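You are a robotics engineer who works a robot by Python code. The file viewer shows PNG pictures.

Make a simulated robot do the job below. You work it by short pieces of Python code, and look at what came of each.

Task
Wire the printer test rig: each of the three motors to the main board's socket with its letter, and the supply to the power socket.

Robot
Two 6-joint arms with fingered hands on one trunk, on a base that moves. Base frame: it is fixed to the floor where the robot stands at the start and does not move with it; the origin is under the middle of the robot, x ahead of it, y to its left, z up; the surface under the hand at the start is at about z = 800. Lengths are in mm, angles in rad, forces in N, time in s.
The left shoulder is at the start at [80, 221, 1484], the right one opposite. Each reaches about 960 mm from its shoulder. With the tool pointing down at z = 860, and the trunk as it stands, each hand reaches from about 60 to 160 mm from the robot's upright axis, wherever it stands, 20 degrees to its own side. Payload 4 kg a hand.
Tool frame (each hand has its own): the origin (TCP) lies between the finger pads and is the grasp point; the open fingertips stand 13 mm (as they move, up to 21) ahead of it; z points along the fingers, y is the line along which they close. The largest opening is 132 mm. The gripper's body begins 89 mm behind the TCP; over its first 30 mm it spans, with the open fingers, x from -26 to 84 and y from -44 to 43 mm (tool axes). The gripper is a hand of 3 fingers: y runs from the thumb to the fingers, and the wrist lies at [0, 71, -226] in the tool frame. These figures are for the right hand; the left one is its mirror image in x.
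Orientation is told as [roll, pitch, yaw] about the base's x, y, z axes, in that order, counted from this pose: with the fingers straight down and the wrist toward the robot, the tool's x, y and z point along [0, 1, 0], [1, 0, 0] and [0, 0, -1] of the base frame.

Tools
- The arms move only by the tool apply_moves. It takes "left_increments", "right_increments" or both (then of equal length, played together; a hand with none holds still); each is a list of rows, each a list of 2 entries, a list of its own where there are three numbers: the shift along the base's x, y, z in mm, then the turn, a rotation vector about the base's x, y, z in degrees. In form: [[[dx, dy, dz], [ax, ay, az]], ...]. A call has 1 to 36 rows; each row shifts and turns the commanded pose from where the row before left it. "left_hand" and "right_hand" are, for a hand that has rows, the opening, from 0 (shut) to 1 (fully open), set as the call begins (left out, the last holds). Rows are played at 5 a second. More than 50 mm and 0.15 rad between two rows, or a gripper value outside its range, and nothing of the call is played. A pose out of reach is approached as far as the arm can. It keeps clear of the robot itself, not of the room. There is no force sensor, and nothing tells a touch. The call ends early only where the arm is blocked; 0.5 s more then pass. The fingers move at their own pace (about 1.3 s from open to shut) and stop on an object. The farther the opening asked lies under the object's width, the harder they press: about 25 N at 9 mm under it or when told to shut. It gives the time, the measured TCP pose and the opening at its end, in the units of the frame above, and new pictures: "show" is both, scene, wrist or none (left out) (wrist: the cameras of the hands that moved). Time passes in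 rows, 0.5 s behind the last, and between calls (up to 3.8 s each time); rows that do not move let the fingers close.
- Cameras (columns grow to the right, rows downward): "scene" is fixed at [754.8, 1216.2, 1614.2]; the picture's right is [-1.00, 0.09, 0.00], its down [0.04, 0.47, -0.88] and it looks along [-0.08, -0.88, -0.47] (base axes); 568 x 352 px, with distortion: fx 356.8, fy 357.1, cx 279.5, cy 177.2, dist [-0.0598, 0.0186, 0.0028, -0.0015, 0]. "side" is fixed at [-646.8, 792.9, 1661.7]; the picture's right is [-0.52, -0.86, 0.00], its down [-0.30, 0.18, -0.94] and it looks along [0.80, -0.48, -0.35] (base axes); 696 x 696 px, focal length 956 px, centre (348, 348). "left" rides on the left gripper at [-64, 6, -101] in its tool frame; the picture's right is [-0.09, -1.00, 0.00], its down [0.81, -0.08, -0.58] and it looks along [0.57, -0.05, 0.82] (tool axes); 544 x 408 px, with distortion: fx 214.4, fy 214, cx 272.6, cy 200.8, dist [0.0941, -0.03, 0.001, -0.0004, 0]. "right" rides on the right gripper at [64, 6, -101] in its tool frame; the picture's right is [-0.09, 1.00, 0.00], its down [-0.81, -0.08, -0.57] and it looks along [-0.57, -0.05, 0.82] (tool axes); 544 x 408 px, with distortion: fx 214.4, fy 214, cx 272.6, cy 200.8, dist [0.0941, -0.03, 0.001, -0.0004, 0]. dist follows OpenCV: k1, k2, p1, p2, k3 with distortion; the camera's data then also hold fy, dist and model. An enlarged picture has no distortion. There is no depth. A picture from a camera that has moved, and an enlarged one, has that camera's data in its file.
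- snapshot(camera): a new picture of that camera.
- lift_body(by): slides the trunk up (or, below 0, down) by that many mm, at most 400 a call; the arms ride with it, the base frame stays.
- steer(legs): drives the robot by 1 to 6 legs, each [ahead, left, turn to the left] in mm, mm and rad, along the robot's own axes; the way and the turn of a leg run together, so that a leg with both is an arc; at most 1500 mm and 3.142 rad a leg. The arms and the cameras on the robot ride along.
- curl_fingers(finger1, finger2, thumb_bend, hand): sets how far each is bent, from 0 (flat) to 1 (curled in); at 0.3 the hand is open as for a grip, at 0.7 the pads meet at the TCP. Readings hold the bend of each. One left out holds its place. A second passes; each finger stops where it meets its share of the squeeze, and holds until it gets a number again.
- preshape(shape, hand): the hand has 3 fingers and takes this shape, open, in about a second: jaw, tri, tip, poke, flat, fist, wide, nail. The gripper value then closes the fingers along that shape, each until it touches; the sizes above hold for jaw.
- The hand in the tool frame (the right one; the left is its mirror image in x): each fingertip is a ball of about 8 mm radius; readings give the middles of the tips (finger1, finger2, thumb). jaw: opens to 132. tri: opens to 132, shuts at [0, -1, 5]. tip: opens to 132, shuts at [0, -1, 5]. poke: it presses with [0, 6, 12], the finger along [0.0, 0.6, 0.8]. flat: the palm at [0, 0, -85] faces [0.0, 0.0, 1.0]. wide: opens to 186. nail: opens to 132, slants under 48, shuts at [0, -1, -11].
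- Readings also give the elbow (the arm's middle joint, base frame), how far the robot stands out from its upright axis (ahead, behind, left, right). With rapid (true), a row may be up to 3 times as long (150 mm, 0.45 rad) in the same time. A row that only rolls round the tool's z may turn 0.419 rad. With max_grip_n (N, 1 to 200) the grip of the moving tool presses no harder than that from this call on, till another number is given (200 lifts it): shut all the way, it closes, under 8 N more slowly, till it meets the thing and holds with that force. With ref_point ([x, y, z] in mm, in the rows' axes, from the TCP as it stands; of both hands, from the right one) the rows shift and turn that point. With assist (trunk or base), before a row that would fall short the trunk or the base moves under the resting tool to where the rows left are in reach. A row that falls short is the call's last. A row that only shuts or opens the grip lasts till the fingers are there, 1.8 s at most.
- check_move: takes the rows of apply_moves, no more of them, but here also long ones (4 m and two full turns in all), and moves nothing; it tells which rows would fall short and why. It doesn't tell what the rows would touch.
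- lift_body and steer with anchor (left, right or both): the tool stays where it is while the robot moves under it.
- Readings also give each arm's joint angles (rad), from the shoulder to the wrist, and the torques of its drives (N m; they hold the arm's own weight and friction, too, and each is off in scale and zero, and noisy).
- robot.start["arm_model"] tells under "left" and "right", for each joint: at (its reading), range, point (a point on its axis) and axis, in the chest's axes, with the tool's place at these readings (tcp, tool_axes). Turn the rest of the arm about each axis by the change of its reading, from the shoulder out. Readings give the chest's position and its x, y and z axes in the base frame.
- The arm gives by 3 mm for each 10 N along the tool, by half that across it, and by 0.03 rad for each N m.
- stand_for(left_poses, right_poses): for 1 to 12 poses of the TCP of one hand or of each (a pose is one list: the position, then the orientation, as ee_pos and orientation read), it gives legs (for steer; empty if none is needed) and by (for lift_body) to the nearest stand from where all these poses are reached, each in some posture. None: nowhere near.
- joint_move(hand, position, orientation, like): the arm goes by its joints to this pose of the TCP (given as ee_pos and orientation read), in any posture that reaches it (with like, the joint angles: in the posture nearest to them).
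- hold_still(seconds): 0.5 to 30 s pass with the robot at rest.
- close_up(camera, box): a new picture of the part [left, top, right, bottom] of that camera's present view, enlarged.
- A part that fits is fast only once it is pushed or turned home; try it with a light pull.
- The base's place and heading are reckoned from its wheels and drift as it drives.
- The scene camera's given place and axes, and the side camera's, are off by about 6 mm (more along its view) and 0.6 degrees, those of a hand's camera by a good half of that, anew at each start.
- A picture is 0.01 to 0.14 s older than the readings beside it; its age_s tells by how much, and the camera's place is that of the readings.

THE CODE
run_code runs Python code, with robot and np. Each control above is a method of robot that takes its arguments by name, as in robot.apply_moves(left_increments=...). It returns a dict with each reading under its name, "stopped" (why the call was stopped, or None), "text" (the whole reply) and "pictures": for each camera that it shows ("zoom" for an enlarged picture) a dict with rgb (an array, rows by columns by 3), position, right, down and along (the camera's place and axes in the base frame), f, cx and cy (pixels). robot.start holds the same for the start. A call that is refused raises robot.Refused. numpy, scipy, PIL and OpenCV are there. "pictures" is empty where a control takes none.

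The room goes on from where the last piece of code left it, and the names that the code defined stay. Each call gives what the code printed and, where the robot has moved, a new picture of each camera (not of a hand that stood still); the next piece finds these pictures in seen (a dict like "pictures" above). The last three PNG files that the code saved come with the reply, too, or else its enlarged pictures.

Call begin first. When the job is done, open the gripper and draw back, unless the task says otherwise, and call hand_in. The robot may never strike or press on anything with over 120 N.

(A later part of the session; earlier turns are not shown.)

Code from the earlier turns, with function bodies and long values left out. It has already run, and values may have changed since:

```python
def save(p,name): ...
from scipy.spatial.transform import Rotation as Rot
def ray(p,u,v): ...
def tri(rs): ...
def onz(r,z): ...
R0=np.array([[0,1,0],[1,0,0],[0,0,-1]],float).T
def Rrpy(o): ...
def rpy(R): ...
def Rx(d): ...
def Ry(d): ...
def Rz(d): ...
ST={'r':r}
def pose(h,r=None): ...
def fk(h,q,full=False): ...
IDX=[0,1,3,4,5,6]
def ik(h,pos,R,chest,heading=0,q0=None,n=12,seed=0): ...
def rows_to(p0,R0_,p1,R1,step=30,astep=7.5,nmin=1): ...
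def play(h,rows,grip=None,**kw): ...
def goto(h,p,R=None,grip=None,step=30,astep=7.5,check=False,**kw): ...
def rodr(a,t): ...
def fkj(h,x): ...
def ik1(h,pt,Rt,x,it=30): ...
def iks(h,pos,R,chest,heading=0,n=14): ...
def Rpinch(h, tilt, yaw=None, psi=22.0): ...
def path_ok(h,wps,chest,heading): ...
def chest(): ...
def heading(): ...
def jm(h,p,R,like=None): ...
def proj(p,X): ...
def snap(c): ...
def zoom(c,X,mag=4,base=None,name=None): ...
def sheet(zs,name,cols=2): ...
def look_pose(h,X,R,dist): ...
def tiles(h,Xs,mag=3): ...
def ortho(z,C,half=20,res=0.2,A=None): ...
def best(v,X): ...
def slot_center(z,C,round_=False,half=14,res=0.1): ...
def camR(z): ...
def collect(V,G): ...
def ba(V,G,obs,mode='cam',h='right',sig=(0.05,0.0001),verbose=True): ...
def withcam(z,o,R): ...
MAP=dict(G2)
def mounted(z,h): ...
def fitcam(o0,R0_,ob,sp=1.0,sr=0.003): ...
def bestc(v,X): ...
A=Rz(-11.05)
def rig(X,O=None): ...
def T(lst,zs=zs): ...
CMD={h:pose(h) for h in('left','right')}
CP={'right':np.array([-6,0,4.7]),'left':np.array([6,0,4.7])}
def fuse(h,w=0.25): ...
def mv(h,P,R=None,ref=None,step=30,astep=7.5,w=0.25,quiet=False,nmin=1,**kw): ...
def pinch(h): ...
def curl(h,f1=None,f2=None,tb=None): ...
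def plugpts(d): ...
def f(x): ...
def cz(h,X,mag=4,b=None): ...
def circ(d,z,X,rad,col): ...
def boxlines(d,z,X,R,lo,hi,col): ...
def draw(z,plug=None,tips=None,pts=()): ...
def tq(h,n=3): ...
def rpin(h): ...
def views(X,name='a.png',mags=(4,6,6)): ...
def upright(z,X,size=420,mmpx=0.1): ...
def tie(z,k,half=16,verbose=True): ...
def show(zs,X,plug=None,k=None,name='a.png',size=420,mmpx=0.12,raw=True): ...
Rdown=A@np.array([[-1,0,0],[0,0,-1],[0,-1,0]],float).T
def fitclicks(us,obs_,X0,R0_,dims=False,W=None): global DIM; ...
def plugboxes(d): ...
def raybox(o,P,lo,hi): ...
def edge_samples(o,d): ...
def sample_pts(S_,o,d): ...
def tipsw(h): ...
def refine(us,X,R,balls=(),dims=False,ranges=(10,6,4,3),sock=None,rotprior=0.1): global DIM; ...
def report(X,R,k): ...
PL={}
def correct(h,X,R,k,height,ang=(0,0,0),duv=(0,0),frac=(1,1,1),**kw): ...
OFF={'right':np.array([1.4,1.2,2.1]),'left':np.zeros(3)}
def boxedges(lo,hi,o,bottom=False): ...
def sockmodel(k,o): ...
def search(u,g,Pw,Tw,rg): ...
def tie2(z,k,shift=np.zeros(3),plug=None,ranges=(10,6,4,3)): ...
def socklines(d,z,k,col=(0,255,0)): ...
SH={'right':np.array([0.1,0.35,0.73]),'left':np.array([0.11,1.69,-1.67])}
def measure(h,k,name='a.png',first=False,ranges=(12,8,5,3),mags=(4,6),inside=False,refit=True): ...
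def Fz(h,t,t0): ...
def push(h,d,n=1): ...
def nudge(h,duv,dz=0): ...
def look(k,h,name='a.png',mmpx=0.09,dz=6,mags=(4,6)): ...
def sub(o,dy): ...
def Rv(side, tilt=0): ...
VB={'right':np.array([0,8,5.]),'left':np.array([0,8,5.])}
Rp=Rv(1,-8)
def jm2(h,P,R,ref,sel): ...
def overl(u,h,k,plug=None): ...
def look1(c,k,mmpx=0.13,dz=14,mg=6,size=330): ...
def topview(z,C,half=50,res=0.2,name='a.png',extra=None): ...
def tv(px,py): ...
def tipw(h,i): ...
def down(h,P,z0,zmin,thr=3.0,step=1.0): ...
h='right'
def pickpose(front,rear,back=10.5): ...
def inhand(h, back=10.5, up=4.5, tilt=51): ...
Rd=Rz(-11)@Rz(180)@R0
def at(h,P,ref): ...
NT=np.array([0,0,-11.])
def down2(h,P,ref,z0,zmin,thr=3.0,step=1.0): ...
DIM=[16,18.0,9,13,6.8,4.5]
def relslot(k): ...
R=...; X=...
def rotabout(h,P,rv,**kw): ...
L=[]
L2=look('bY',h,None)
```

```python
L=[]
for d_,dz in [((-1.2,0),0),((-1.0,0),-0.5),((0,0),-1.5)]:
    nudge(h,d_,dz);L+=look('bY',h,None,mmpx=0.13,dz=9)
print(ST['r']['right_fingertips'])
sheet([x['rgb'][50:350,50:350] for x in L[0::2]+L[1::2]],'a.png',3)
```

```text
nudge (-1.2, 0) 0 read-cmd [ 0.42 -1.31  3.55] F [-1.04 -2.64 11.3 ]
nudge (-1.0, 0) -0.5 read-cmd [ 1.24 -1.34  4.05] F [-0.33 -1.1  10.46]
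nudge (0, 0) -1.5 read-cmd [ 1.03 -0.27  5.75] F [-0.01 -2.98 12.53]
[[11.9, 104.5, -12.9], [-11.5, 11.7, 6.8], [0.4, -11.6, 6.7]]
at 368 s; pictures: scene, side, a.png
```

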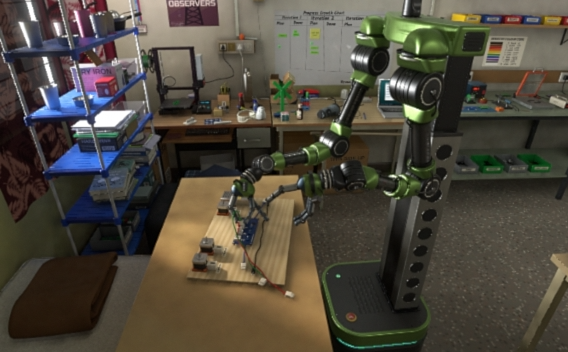

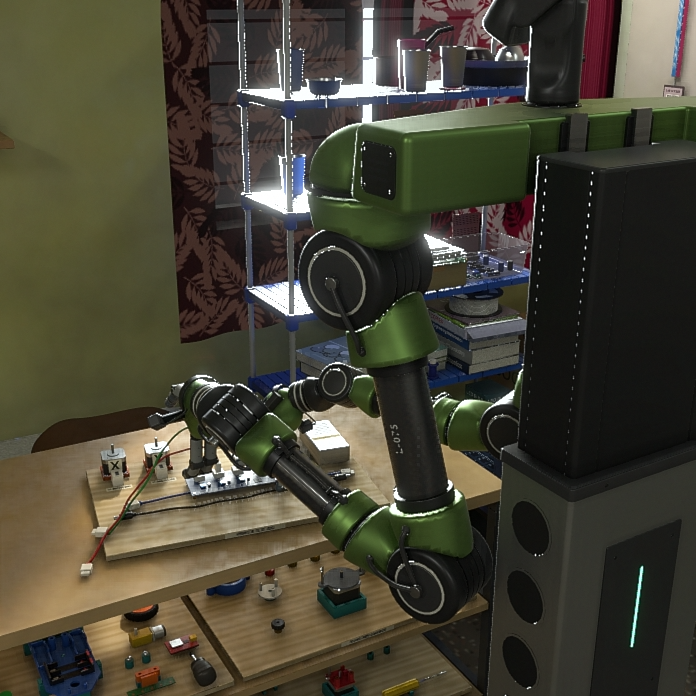

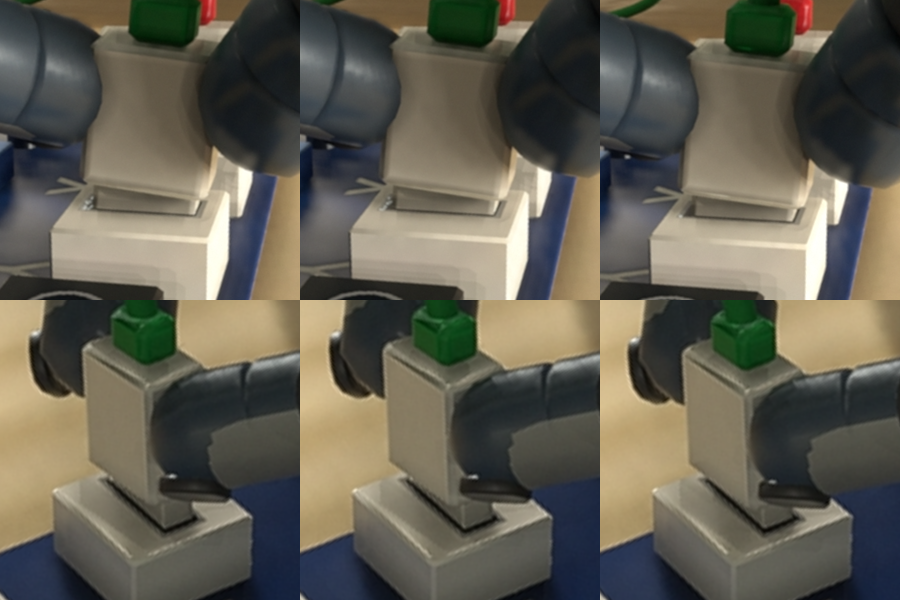

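```python
nudge(h,(0,0),4.5)
curl(h,None,0.6,0.61)
PL['X'],PL['R']=MAP['bY']+[0,0,3.5],Rdown
X,R=measure(h,'bY',inside=True,ranges=(20,15,8,5,3),name='b.png')
def to_vpush(k):
    mv(h,pinch(h)+A@[0,-30,28],step=10,quiet=True)
    mv(h,[760,40,1010],Rpinch(h,-15,psi=10),step=30,quiet=True)
    curl(h,0.7,0.7,0.0)
    jm2(h,MAP[k]+A@[0,-90,170],Rp,VB[h],lambda x:x[4]<0)
    mv(h,MAP[k]+A@[0,-60,80],ref=VB[h],step=20,quiet=True)
    mv(h,MAP[k]+A@[0,-25,42],ref=VB[h],step=10,quiet=True)
    mv(h,MAP[k]+A@[0,-1.0,38]-OFF[h],ref=VB[h],step=5)
to_vpush('bY')
def vlook(k,cams=(('right',3),('left',5))):
    zs=[]
    for c,mg in cams:
        z=cz(c,MAP[k]+[0,0,18],mg)
        z,SH[c]=tie2(z,k,SH[c],(PL['X'],PL['R']),ranges=(15,10,6,4,3));zs.append(z)
    us=[upright(z,MAP[k]+[0,0,20],440,0.14) for z in zs]
    sheet([overl(u,h,k) for u in us],'a.png')
vlook('bY')
```

```text
nudge (0, 0) 4.5 read-cmd [-0.15 -0.39  1.72] F [ 0.71 -1.11  5.59]
right tips [[11.9, 104.5, -12.9], [-11.6, 23.9, 5.0], [-0.5, -24.0, 4.1]] [0.0, 0.6, 0.61]
 tie2 bY shift [0.13 0.74 1.57] n 70 med 0.03
 tie2 bY shift [ 0.26  0.74 -0.46] n 93 med 0.58
edges [135, 129] median res px 0.46 
tip rel slot (u,v,z) [-0.31 -0.07 -3.35] angles about u,v,z [-0.02  4.6   2.86]
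right tips [[12.0, 39.1, 14.1], [-12.7, 8.0, 5.4], [0.0, -94.2, -8.4]] [0.49, 0.7, 0.28]
right None [780.4, 67.6, 1009.2] [-0.353, 0.593, 0.0, 1.569, 0.689, -1.62, 2.349]
right pinch [790.27 156.78 870.76] read-cmd [-0.17 -0.51 -1.08] q [-0.48, 0.637, 0.0, 1.087, 0.672, -1.208, 2.168]
 tie2 bY shift [0.2  0.45 1.48] n 44 med 0.02
 tie2 bY shift [ 0.38  0.78 -0.38] n 96 med 0.55
at 388 s; pictures: scene, right, side, b.png, a.png
```

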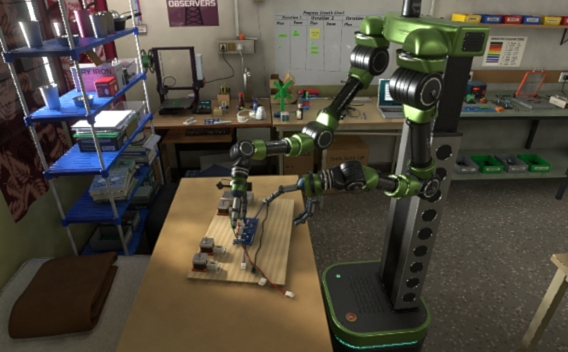

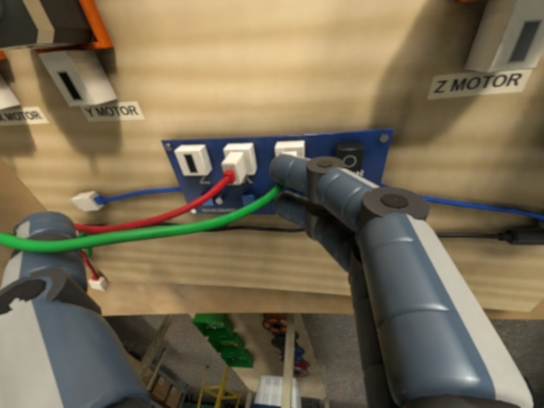

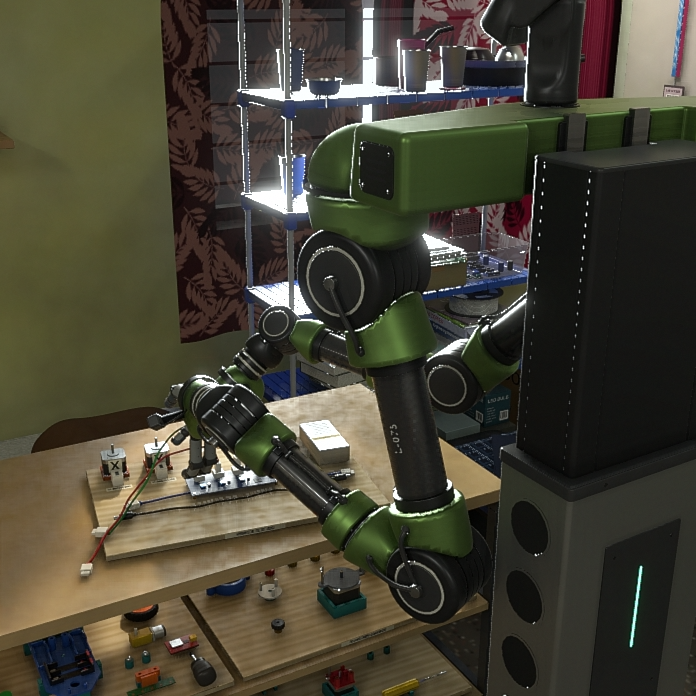

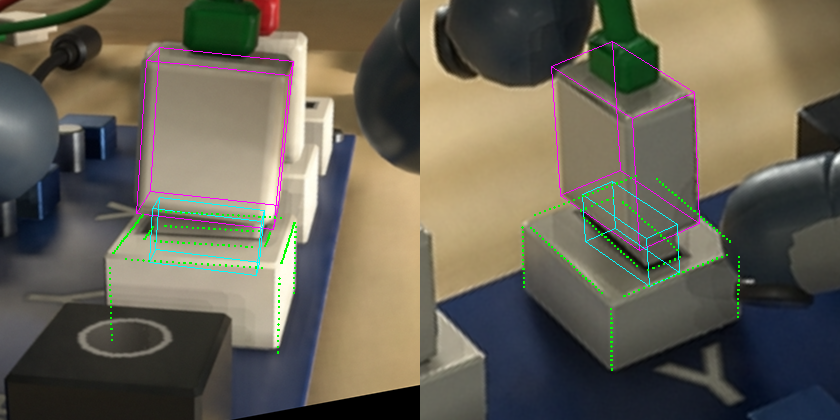

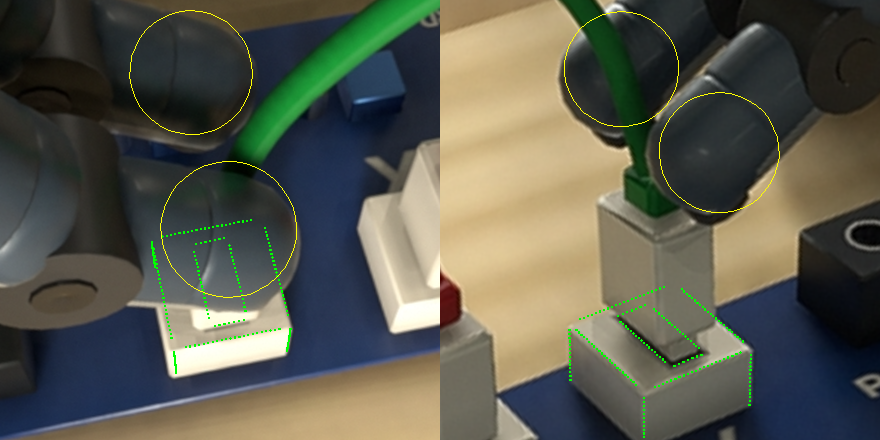

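```python
PL['t0']=tq(h,2);nudge(h,(0.5,0),-5);L=[]
for i in range(5):
    nudge(h,(0,-0.4),-2);L.append(look1('left','bY',size=300))
sheet(L,'a.png',3)
```

```text
nudge (0.5, 0) -5 read-cmd [ 0.64 -1.29 -0.41] F [-0.28 -0.91  2.03]
nudge (0, -0.4) -2 read-cmd [ 0.64 -0.89  1.39] F [-0.09 -0.39  1.83]
nudge (0, -0.4) -2 read-cmd [0.59 0.33 1.48] F [ 0.58 -0.17  3.9 ]
nudge (0, -0.4) -2 read-cmd [-0.36 -0.17  3.59] F [-2.06  0.66  7.67]
nudge (0, -0.4) -2 read-cmd [-0.3   1.47  4.19] F [-2.3   0.49  9.87]
nudge (0, -0.4) -2 read-cmd [1.05 1.32 4.97] F [0.06 0.14 8.79]
at 399 s; pictures: scene, right, side, a.png
```

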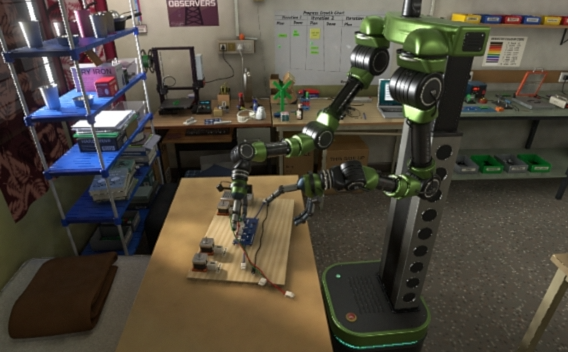

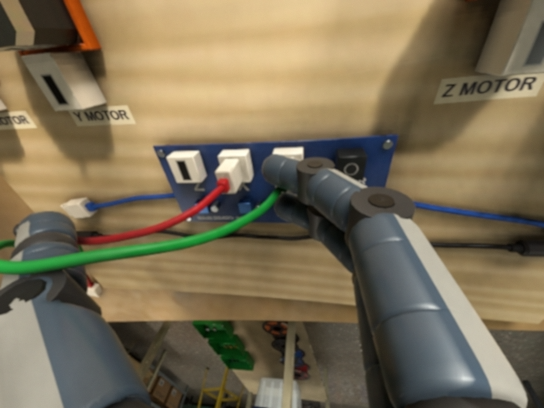

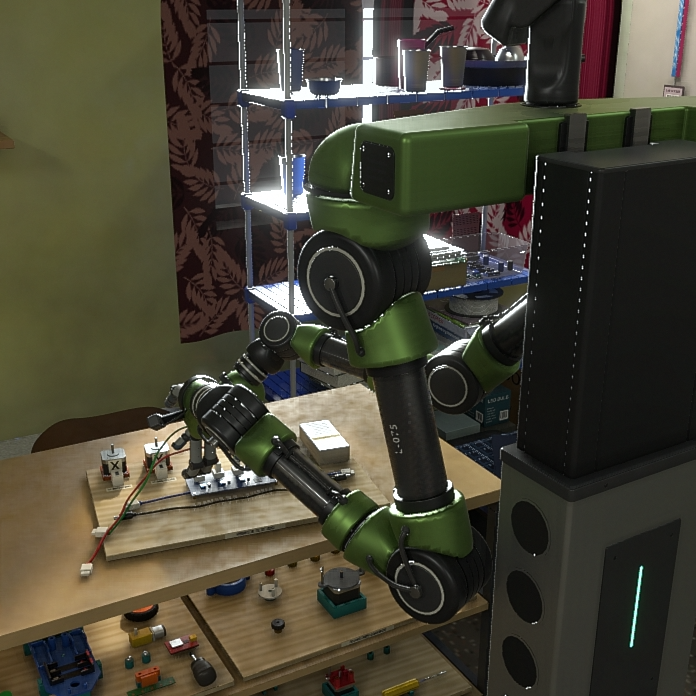

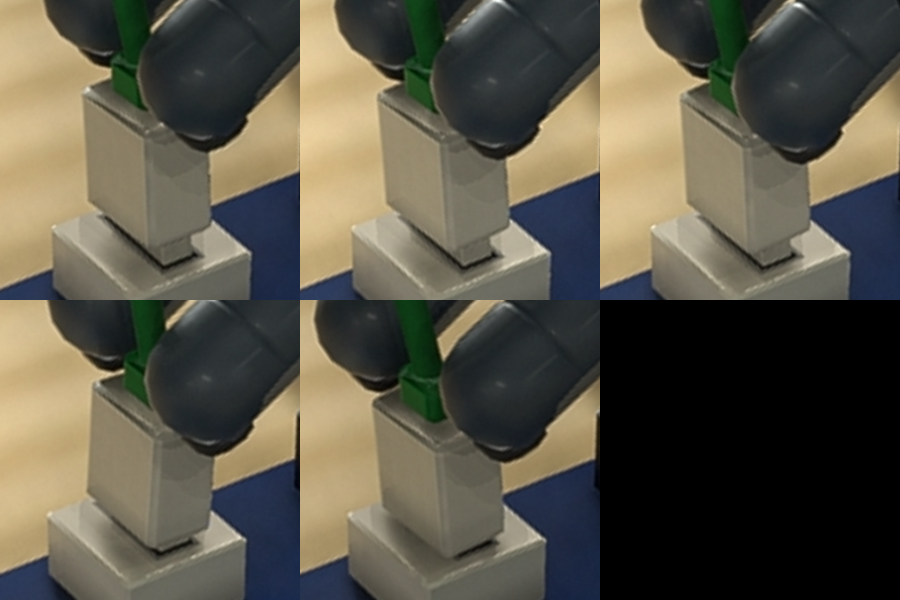

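```python
L=[]
nudge(h,(-0.5,-0.3),-1.5);L.append(look1('left','bY',size=300))
nudge(h,(0,-0.3),-1.5);L.append(look1('left','bY',size=300));print(ST['r']['right_fingertips'])
nudge(h,(0,1.0),9);nudge(h,(0,0),9)
mv(h,pinch(h)+A@[0,-25,5],step=8)
L.append(look1('left','bY',size=300))
sheet(L,'a.png',3)
z=cz('left',MAP['bY']+A@[0,18,8],6);z2=zoom('side',MAP['bY']+A@[0,18,8],6)
sheet([upright(z,MAP['bY']+A@[0,18,8],420,0.17),upright(z2,MAP['bY']+A@[0,18,8],420,0.2)],'b.png')
```

```text
nudge (-0.5, -0.3) -1.5 read-cmd [1.37 1.48 6.27] F [-0.51  0.41  8.73]
nudge (0, -0.3) -1.5 read-cmd [0.76 1.27 6.58] F [-0.85  0.3  10.51]
[[11.3, 3.9, 4.1], [-12.2, 8.0, 4.7], [-0.6, -103.5, -14.9]]
nudge (0, 1.0) 9 read-cmd [ 0.52 -0.21 -0.3 ] F [-0.7  -0.64  0.82]
nudge (0, 0) 9 read-cmd [ 0.56 -0.41 -1.2 ] F [-0.02 -0.47  1.53]
right pinch [785.06 130.76 875.56] read-cmd [-0.43  0.32 -0.81] q [-0.445, 0.583, 0.0, 1.194, 0.677, -1.269, 2.173]
at 402 s; pictures: scene, right, side, a.png, b.png
```

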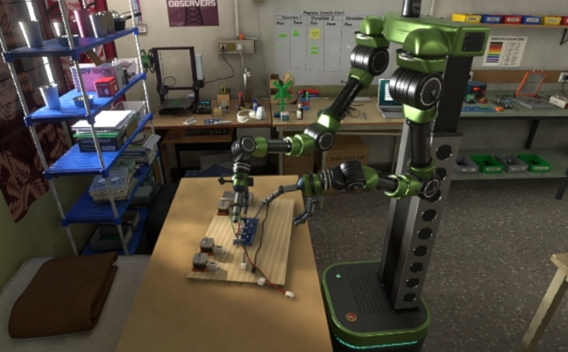

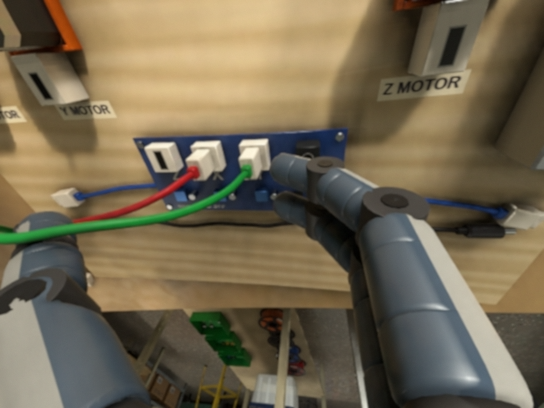

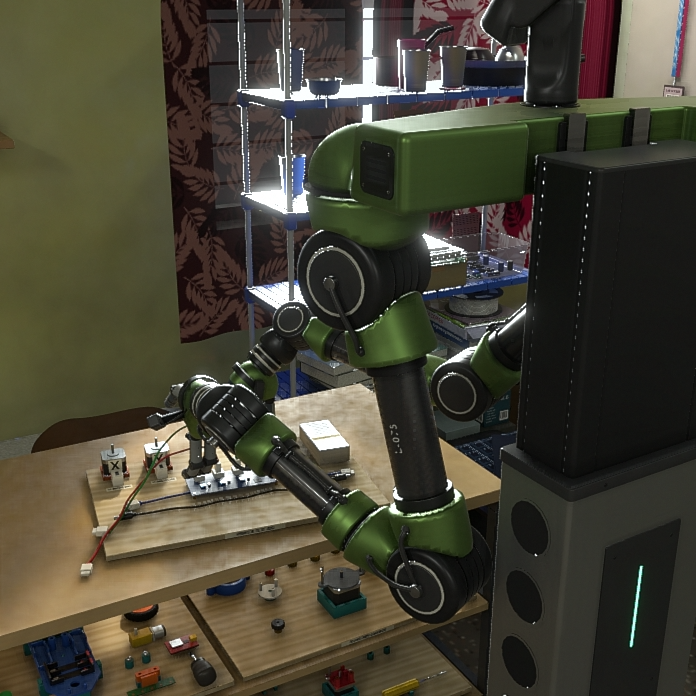

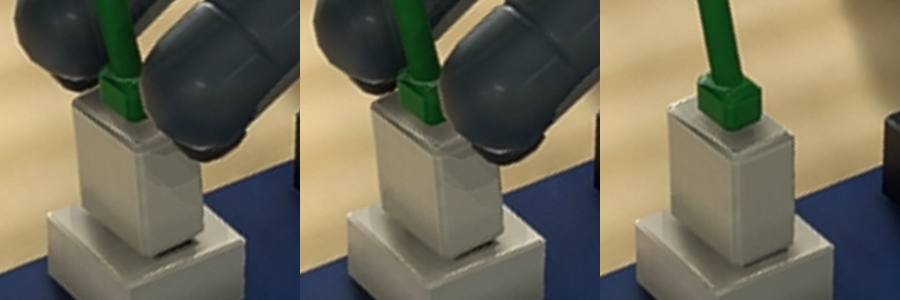

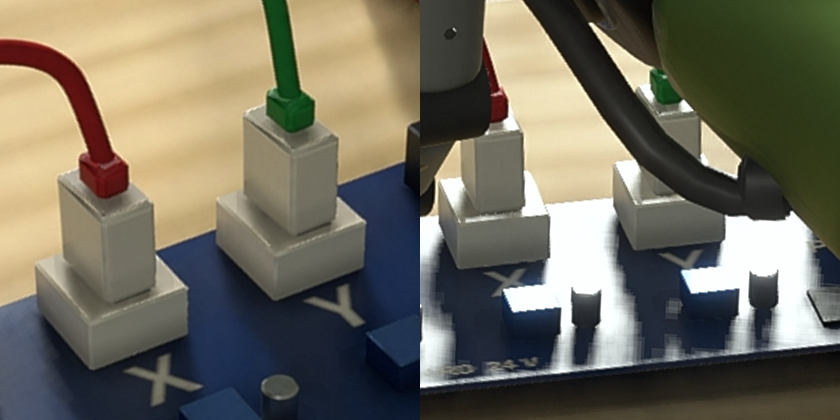

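```python
def from_vpush(k):
    mv(h,MAP[k]+A@[0,-60,90],ref=VB[h],step=15,quiet=True)
    mv(h,MAP[k]+A@[-10,-100,175],ref=VB[h],step=25,quiet=True)
    r=robot.preshape(shape='jaw',hand=h);ST['r']=r
    jm2(h,[700,30,990],Rpinch(h,10,psi=0),CP[h],lambda x:x[4]<0 and x[5]<0)
from_vpush('bY')
mv('left',[640,420,1030],Rz(-11)@Rx(10)@Rz(180)@R0)
mv(h,[690,20,880],Rpinch(h,25,psi=0))
z=cz(h,[700,0,817],2.2)
sheet([z,topview(z,[700,0,822],45,0.22,None)],'a.png')
```

```text
right None [699.1, 24.1, 996.0] [-0.651, 0.459, 0.0, 1.785, -0.623, -1.789, -2.644]
left pinch [ 640.31  419.87 1030.16] read-cmd [ 1.23 -0.5   0.63] q [0.508, 0.264, 0.0, 2.265, 0.332, -1.855, 2.585]
right pinch [690.06  20.37 880.25] read-cmd [0.26 1.49 1.  ] q [-0.723, 0.407, 0.0, 1.475, -0.785, -1.655, -2.552]
at 415 s; pictures: scene, right, left, side, a.png
```

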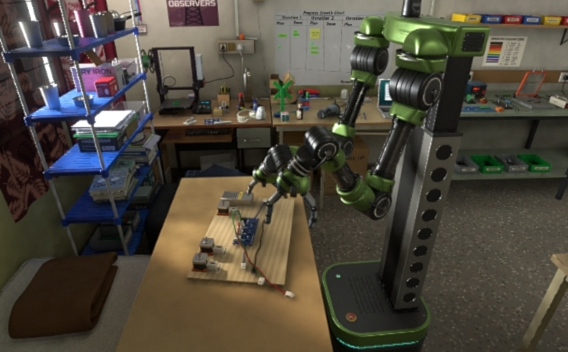

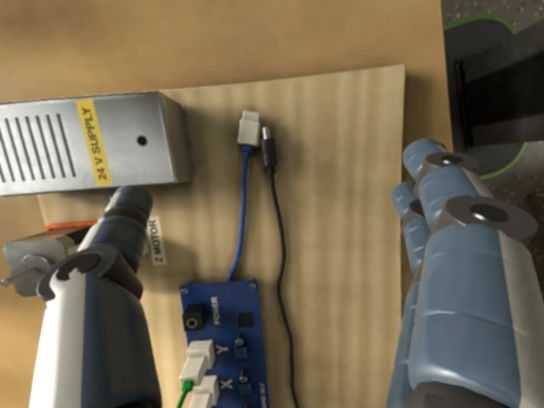

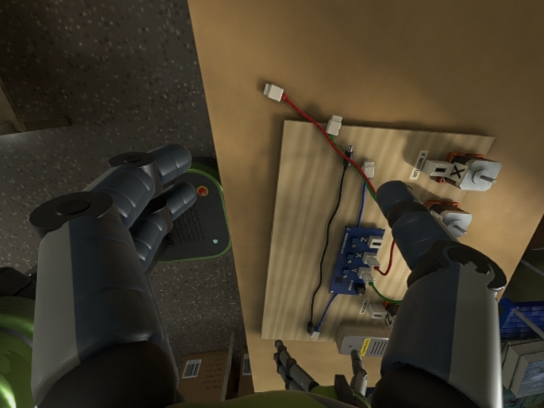

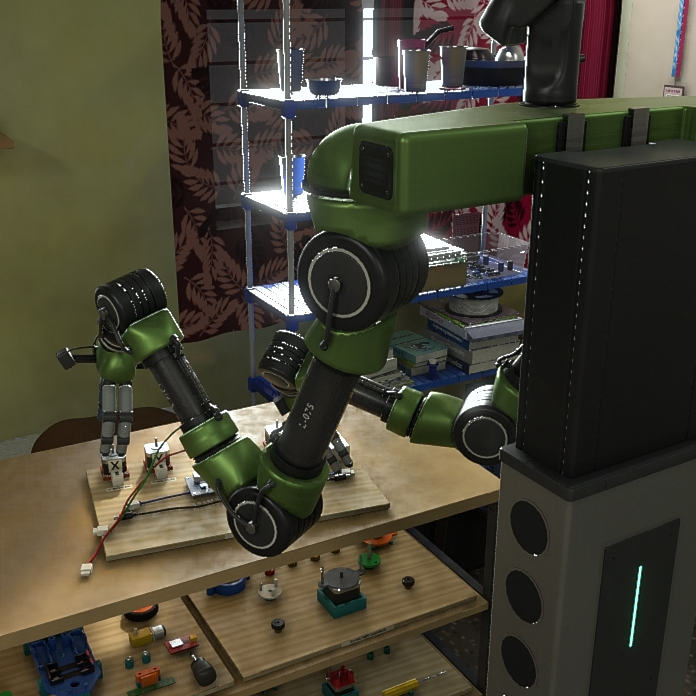

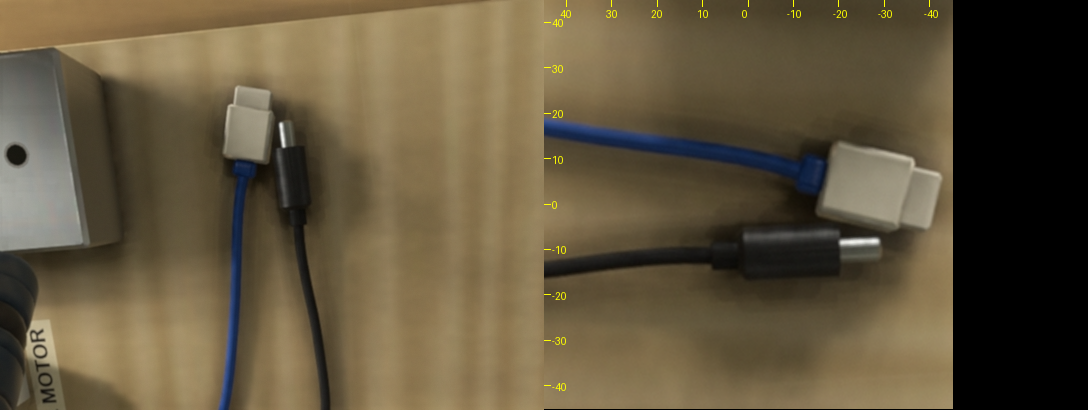

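```python
Q=np.array([700,0,0])+A@[4,-3,0]
mv(h,[650,5,880],Rd)
curl(h,1.0,1.0,0.42);r=robot.hold_still(seconds=2.0);ST['r']=r;print(r['right_fingertips'])
TT=np.array(r['right_fingertips'][2])
mv(h,[Q[0],Q[1],845],Rd,ref=TT,step=15)
PL['t0']=tq(h,2)
for du,zz in[(0,830),(0,826.5),(-3,825.5),(-12,825),(-48,825),(-45,850)]:
    P=Q+A@[du,0,0];P[2]=zz;at(h,P,TT)
r=robot.preshape(shape='nail',hand=h);ST['r']=r
r=play(h,[[[0,0,0],[0,0,0]]],grip=0.19)
C=np.array([700,0,0])+A@[-60,-5,0]
mv(h,[C[0],C[1]+15,865],Rd,ref=NT)
z=cz(h,[C[0],C[1],817],2.5)
sheet([z,topview(z,[C[0],C[1],819],45,0.22,None)],'a.png')
```

```text
right pinch [650.01   5.07 879.97] read-cmd [ 0.04  0.29 -0.1 ] q [-0.613, 0.127, 0.0, 1.923, -0.482, -1.525, -2.449]
right tips [[12.5, 9.3, 4.5], [-11.7, 9.0, 5.2], [-0.2, -55.7, 3.3]] [0.69, 0.7, 0.41]
[[12.7, -22.8, -36.9], [-12.2, -22.8, -36.4], [-0.2, -55.7, 3.3]]
right pinch [649.52  12.73 843.62] read-cmd [-1.04  0.48  0.1 ] q [-0.628, 0.106, 0.0, 1.838, -0.494, -1.442, -2.388]
[703.4  -3.7 830. ] F [-0.35 -0.84  0.81]
[703.4  -3.7 826.5] F [-0.32 -0.35  0.42]
[700.4  -3.1 825.5] F [ 1.01 -0.53 -0.59]
[691.6  -1.4 825. ] F [ 2.67 -0.44 -0.13]
[656.2   5.5 825. ] F [1.81 0.36 1.43]
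[659.2   4.9 850. ] F [ 1.15  0.49 -1.59]
right pinch [641.03  27.58 849.45] read-cmd [-1.05  0.41  0.6 ] q [-0.668, 0.119, 0.0, 1.843, -0.511, -1.473, -2.361]
at 433 s; pictures: scene, right, side, a.png
```

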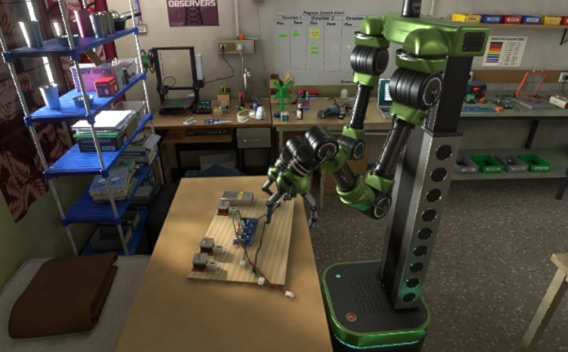

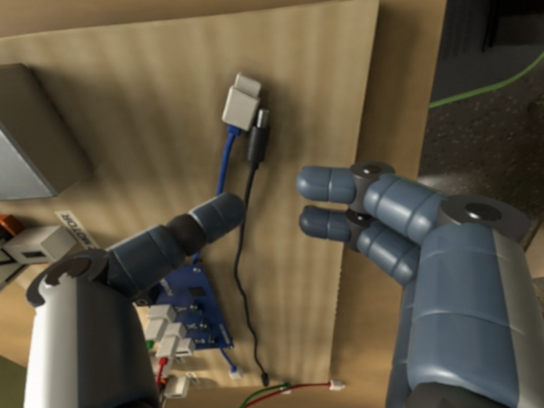

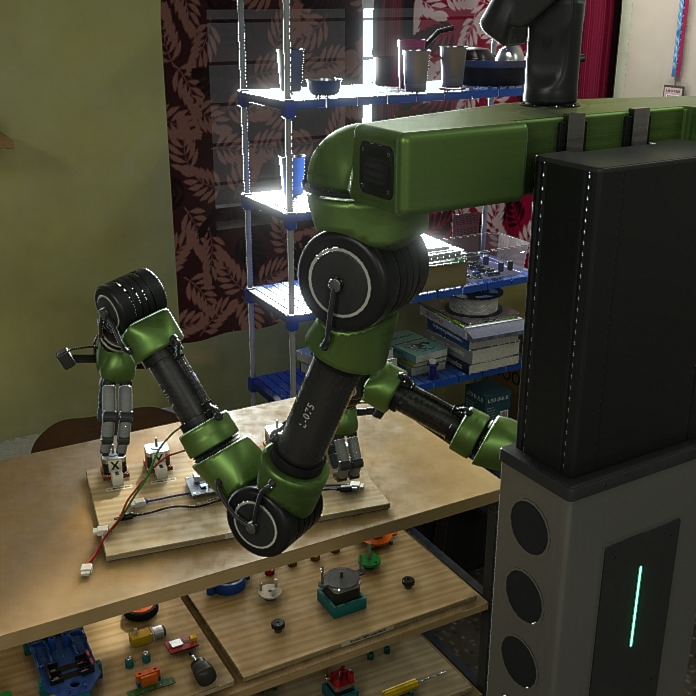

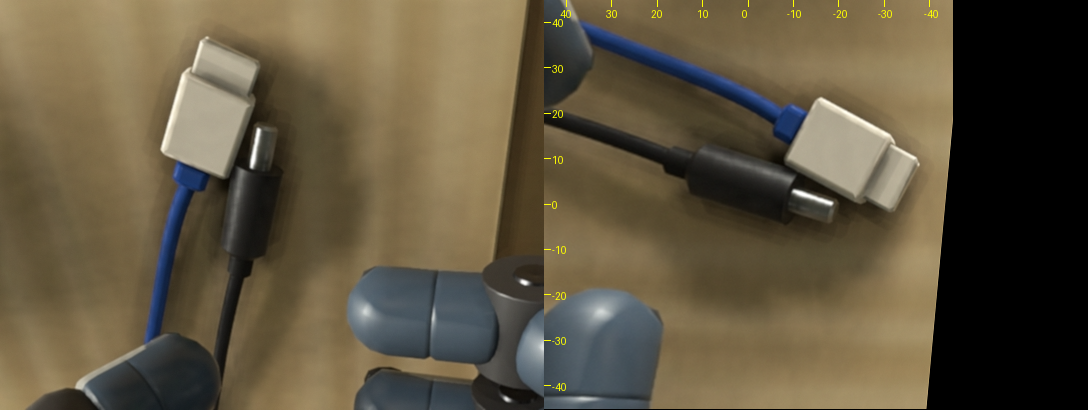

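```python
Q=C+A@[15.5,0,0]
mv(h,[C[0],C[1],900],Rd)
r=robot.preshape(shape='jaw',hand=h);ST['r']=r
curl(h,0.0,0.34,1.0);r=robot.hold_still(seconds=2.0);ST['r']=r;print(r['right_fingertips'])
FT=np.array(r['right_fingertips'][1])
mv(h,[Q[0],Q[1],890],Rd,ref=FT,step=15)
mv(h,[Q[0],Q[1],842],Rd,ref=FT,step=15)
PL['t0']=tq(h,2)
z=cz(h,[Q[0],Q[1],825],2.5);L=[draw(z,None,h,pts=[[Q[0],Q[1],817]])]
sheet(L,'a.png',1)
```

```text
right pinch [640.1    6.47 899.9 ] read-cmd [-0.21 -0.5  -0.4 ] q [-0.628, 0.127, 0.0, 1.988, -0.487, -1.588, -2.466]
right tips [[12.1, 104.0, -13.3], [-11.9, 67.4, 6.3], [-0.6, 17.9, -11.8]] [0.0, 0.34, 0.85]
[[12.1, 104.0, -13.3], [-11.9, 67.4, 6.3], [0.1, 27.0, -25.6]]
right pinch [720.51 -15.1  891.72] read-cmd [ 0.44 -0.28  0.5 ] q [-0.485, 0.258, 0.0, 1.784, -0.415, -1.47, -2.546]
right pinch [720.46 -15.15 843.5 ] read-cmd [ 0.24 -0.48 -0.4 ] q [-0.483, 0.223, 0.0, 1.688, -0.424, -1.349, -2.492]
at 443 s; pictures: scene, right, side, a.png
```

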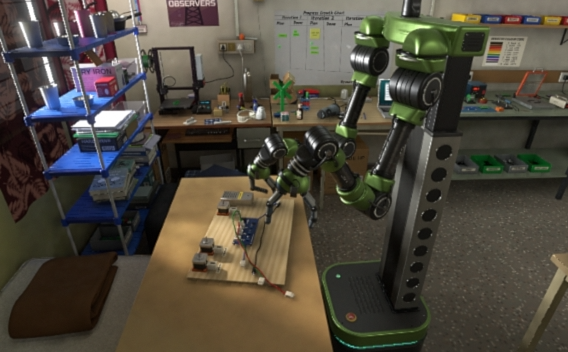

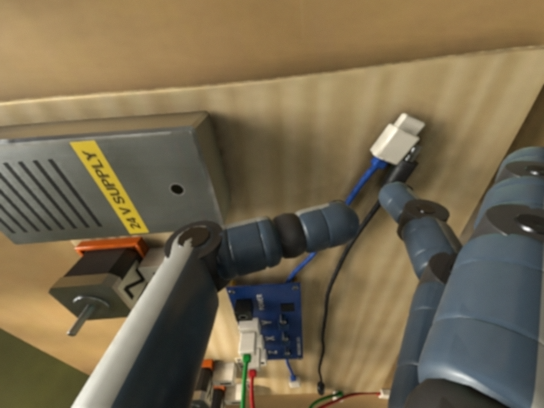

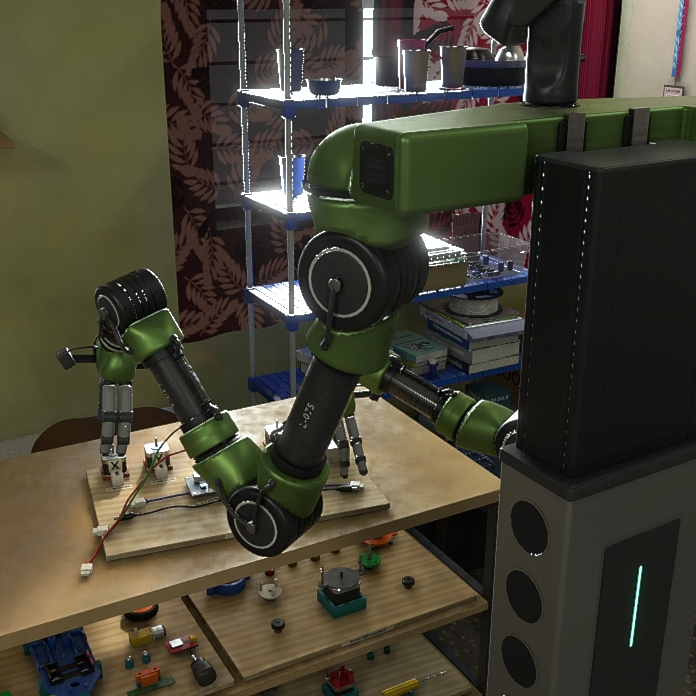

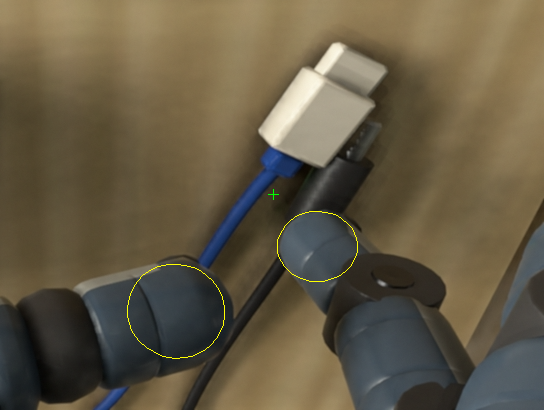

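```python
for du,zz in[(1.5,832),(1,828),(0,825),(0,823.5)]:
    P=Q+A@[du,0,0];P[2]=zz;at(h,P,FT)
curl(h,None,0.57,None)
mv(h,pinch(h)+A@[-5,0,50],step=10,quiet=True)
r=robot.preshape(shape='nail',hand=h);ST['r']=r
r=play(h,[[[0,0,0],[0,0,0]]],grip=0.19)
mv(h,[C[0],C[1]+15,865],Rd,ref=NT)
z=cz(h,[C[0],C[1],817],2.2)
sheet([z,topview(z,[C[0],C[1],819],45,0.22,None)],'a.png')
```

```text
[656.8   3.3 832. ] F [-0.23  0.53 -0.52]
[656.3   3.4 828. ] F [-0.37  0.46  0.79]
[655.4   3.6 825. ] F [0.09 0.14 0.01]
[655.4   3.6 823.5] F [0.1  0.89 0.84]
right tips [[12.1, 104.0, -13.3], [-12.6, 29.7, 6.0], [0.1, 27.0, -25.6]] [0.0, 0.56, 1.0]
right pinch [641.51  27.91 849.55] read-cmd [0.85 1.71 1.  ] q [-0.67, 0.119, 0.0, 1.841, -0.513, -1.47, -2.358]
at 453 s; pictures: scene, right, side, a.png
```

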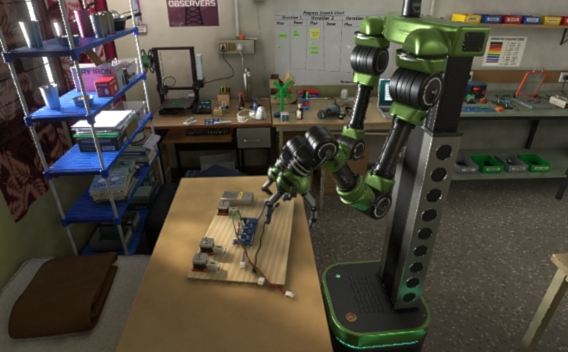

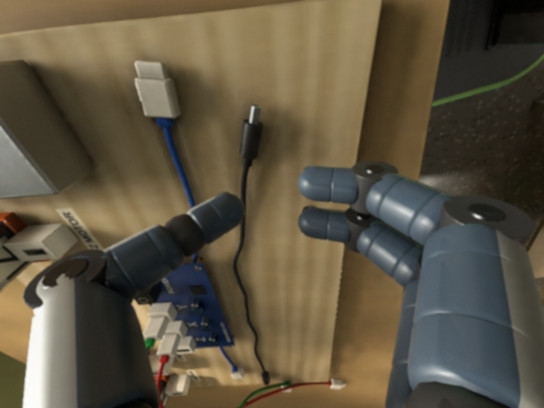

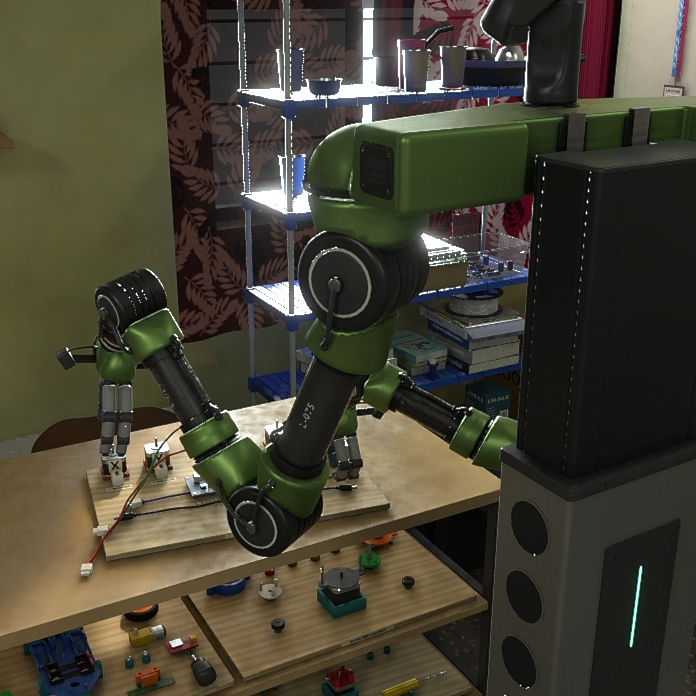

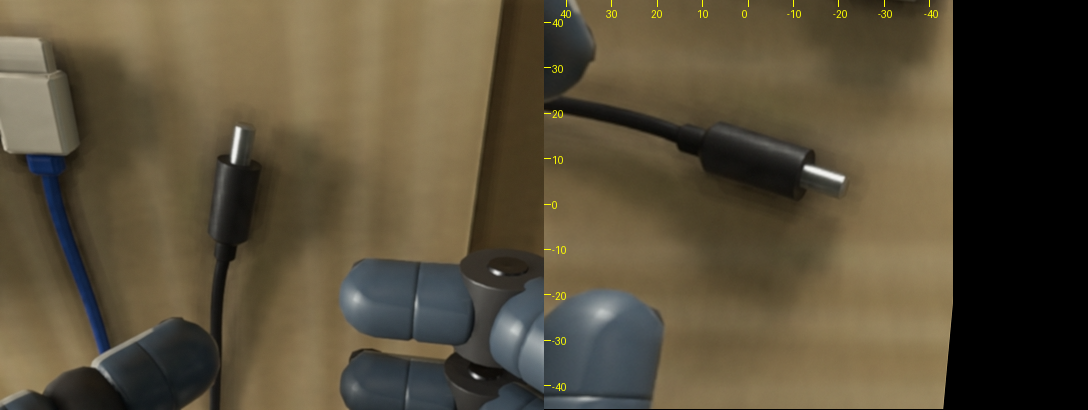

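```python
def nailpick(h,Pg,yaw,z0=824,force=7):
    Rn=Rz(yaw)@Rz(180)@R0
    mv(h,[Pg[0],Pg[1],840],Rn,ref=NT,step=15,quiet=True)
    zz=down2(h,Pg,NT,z0,z0-7,thr=3.2)
    r=play(h,[[[0,0,0],[0,0,0]]],grip=0.0,max_grip_n=force)
    mv(h,[Pg[0],Pg[1],zz+18],ref=NT,step=6,w=0,quiet=True);print(ST['r'][h+'_fingertips'],ST['r'][h+'_opening'])
Pg=tv(213,160)
r=play(h,[[[0,0,0],[0,0,0]]],grip=0.16)
nailpick(h,Pg,-26.6)
EDGE=np.array([610,65,0])+A@[-18.3,0,0]
P=EDGE+A@[6,-35,0]
z=cz(h,Pg+[0,0,18],3);L=[z['rgb']]
if ST['r']['right_opening']>4:
    mv(h,[P[0],P[1],835],Rz(-14)@Rz(180)@R0,ref=NT,step=10)
    mv(h,[P[0],P[1],823],ref=NT,step=4,w=0)
    z=cz(h,[P[0],P[1],819],3);L.append(topview(z,[P[0],P[1],816],30,0.146,None))
sheet(L,'a.png')
```

```text
z 823.0 F [-0.71 -0.4   2.09]
z 822.0 F [-1.28 -0.61  2.96]
z 821.0 F [-0.76 -1.79  3.18]
z 820.0 F [-0.66 -1.39  2.88]
z 819.0 F [-0.66 -1.5   5.66]
[[12.2, 11.3, -11.5], [-12.0, 9.9, -10.9], [0.5, -12.9, -13.1]] 7.4
right pinch [592.9   38.57 818.95] read-cmd [ 0.88 -1.01 -1.4 ] q [-0.775, 0.028, 0.0, 1.855, -0.585, -1.482, -2.192]
right pinch [592.69  38.82 807.3 ] read-cmd [ 0.27 -1.8  -0.2 ] q [-0.775, 0.021, 0.0, 1.829, -0.585, -1.454, -2.175]
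at 467 s; pictures: scene, right, side, a.png
```

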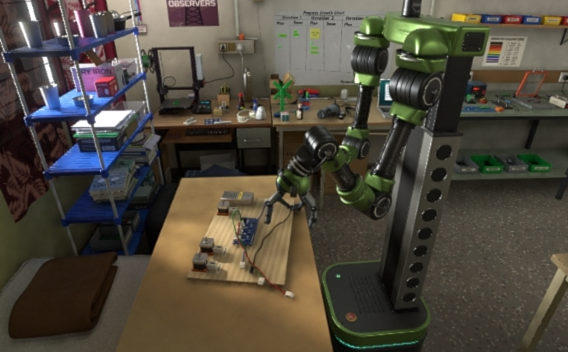

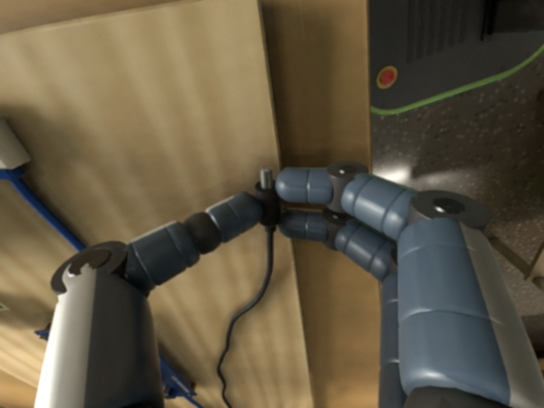

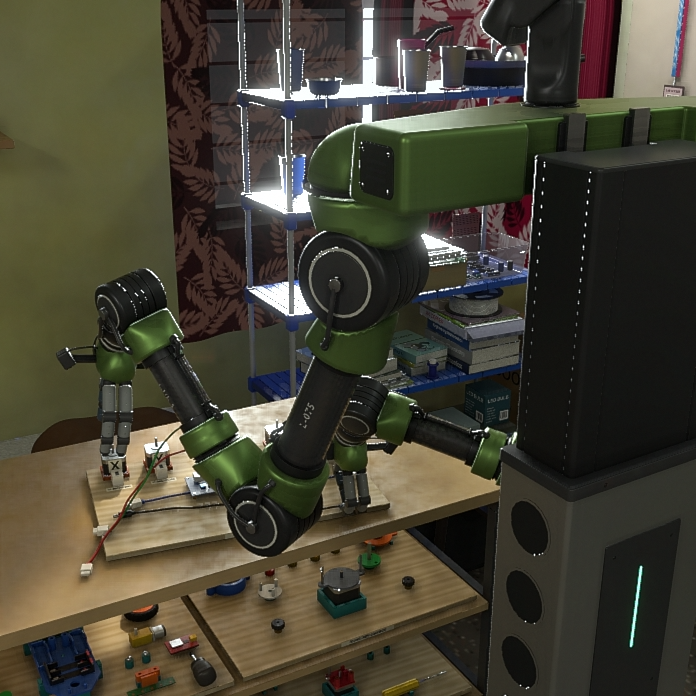

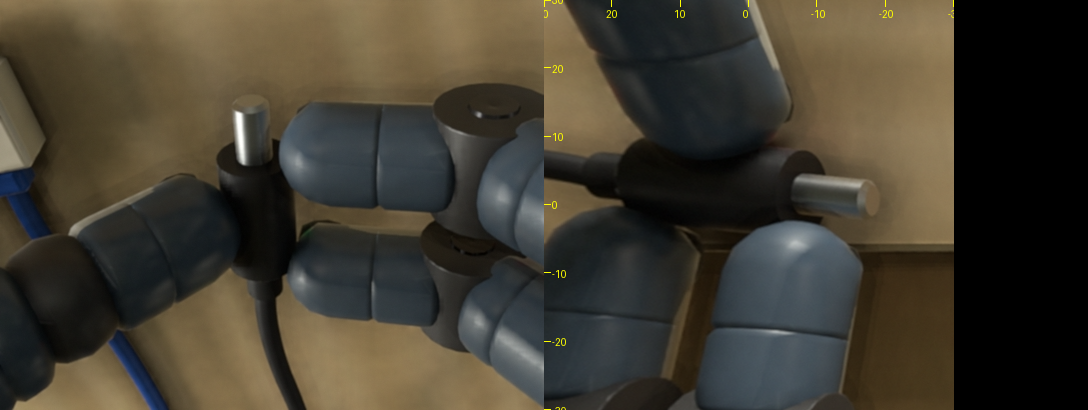

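```python
P=P+A@[-2,0,0]
mv(h,[P[0],P[1],821],ref=NT,step=3,w=0,quiet=True)
r=play(h,[[[0,0,0],[0,0,0]]],grip=0.2,max_grip_n=200)
mv(h,[P[0],P[1],880],ref=NT,step=10,quiet=True)
r=robot.preshape(shape='jaw',hand=h);ST['r']=r
curl(h,0,0.63,0.655)
def armpts(h,P,R):
    p=np.array(P)-R@CP[h];C_=Rz(heading());x=ik1(h,C_.T@(p-chest()),C_.T@R,np.array(ST['r'][h+'_joint angles'])[IDX])
    if x is None: print('no ik');return
    print(x,(fkj(h,x)[3]@C_.T+chest())[2:].round(0).tolist())
Rk=Rot.from_rotvec(-15*A[:,1],degrees=True).as_matrix()@Rpinch(h,55,yaw=-14,psi=28.5)
armpts(h,[P[0],P[1],819],Rk)
mv(h,[P[0],P[1],870],Rpinch(h,52,psi=28.5,yaw=-14))
mv(h,[P[0],P[1],845],step=10)
z=cz(h,[P[0],P[1],820],3)
sheet([z,topview(z,[P[0],P[1],819],30,0.146,None)],'a.png');print(ST['r']['right_fingertips'])
```

```text
right tips [[11.9, 103.7, -13.1], [-11.6, 21.4, 6.6], [0.0, -17.1, 3.4]] [0.0, 0.61, 0.65]
[-1.    0.42  1.08 -0.99 -1.71 -2.67] [[346.0, -66.0, 1027.0], [405.0, 23.0, 981.0], [532.0, 217.0, 964.0], [574.0, 174.0, 927.0]]
right pinch [589.07  33.21 869.59] read-cmd [-0.75 -0.74 -1.65] q [-0.916, 0.415, 0.0, 1.319, -0.789, -1.841, -2.941]
right pinch [589.42  33.49 845.21] read-cmd [0.66 0.36 0.85] q [-0.915, 0.415, 0.0, 1.246, -0.775, -1.789, -2.889]
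[[11.9, 103.7, -13.1], [-11.6, 19.0, 4.7], [0.0, -17.1, 3.4]]
at 480 s; pictures: scene, right, side, a.png
```

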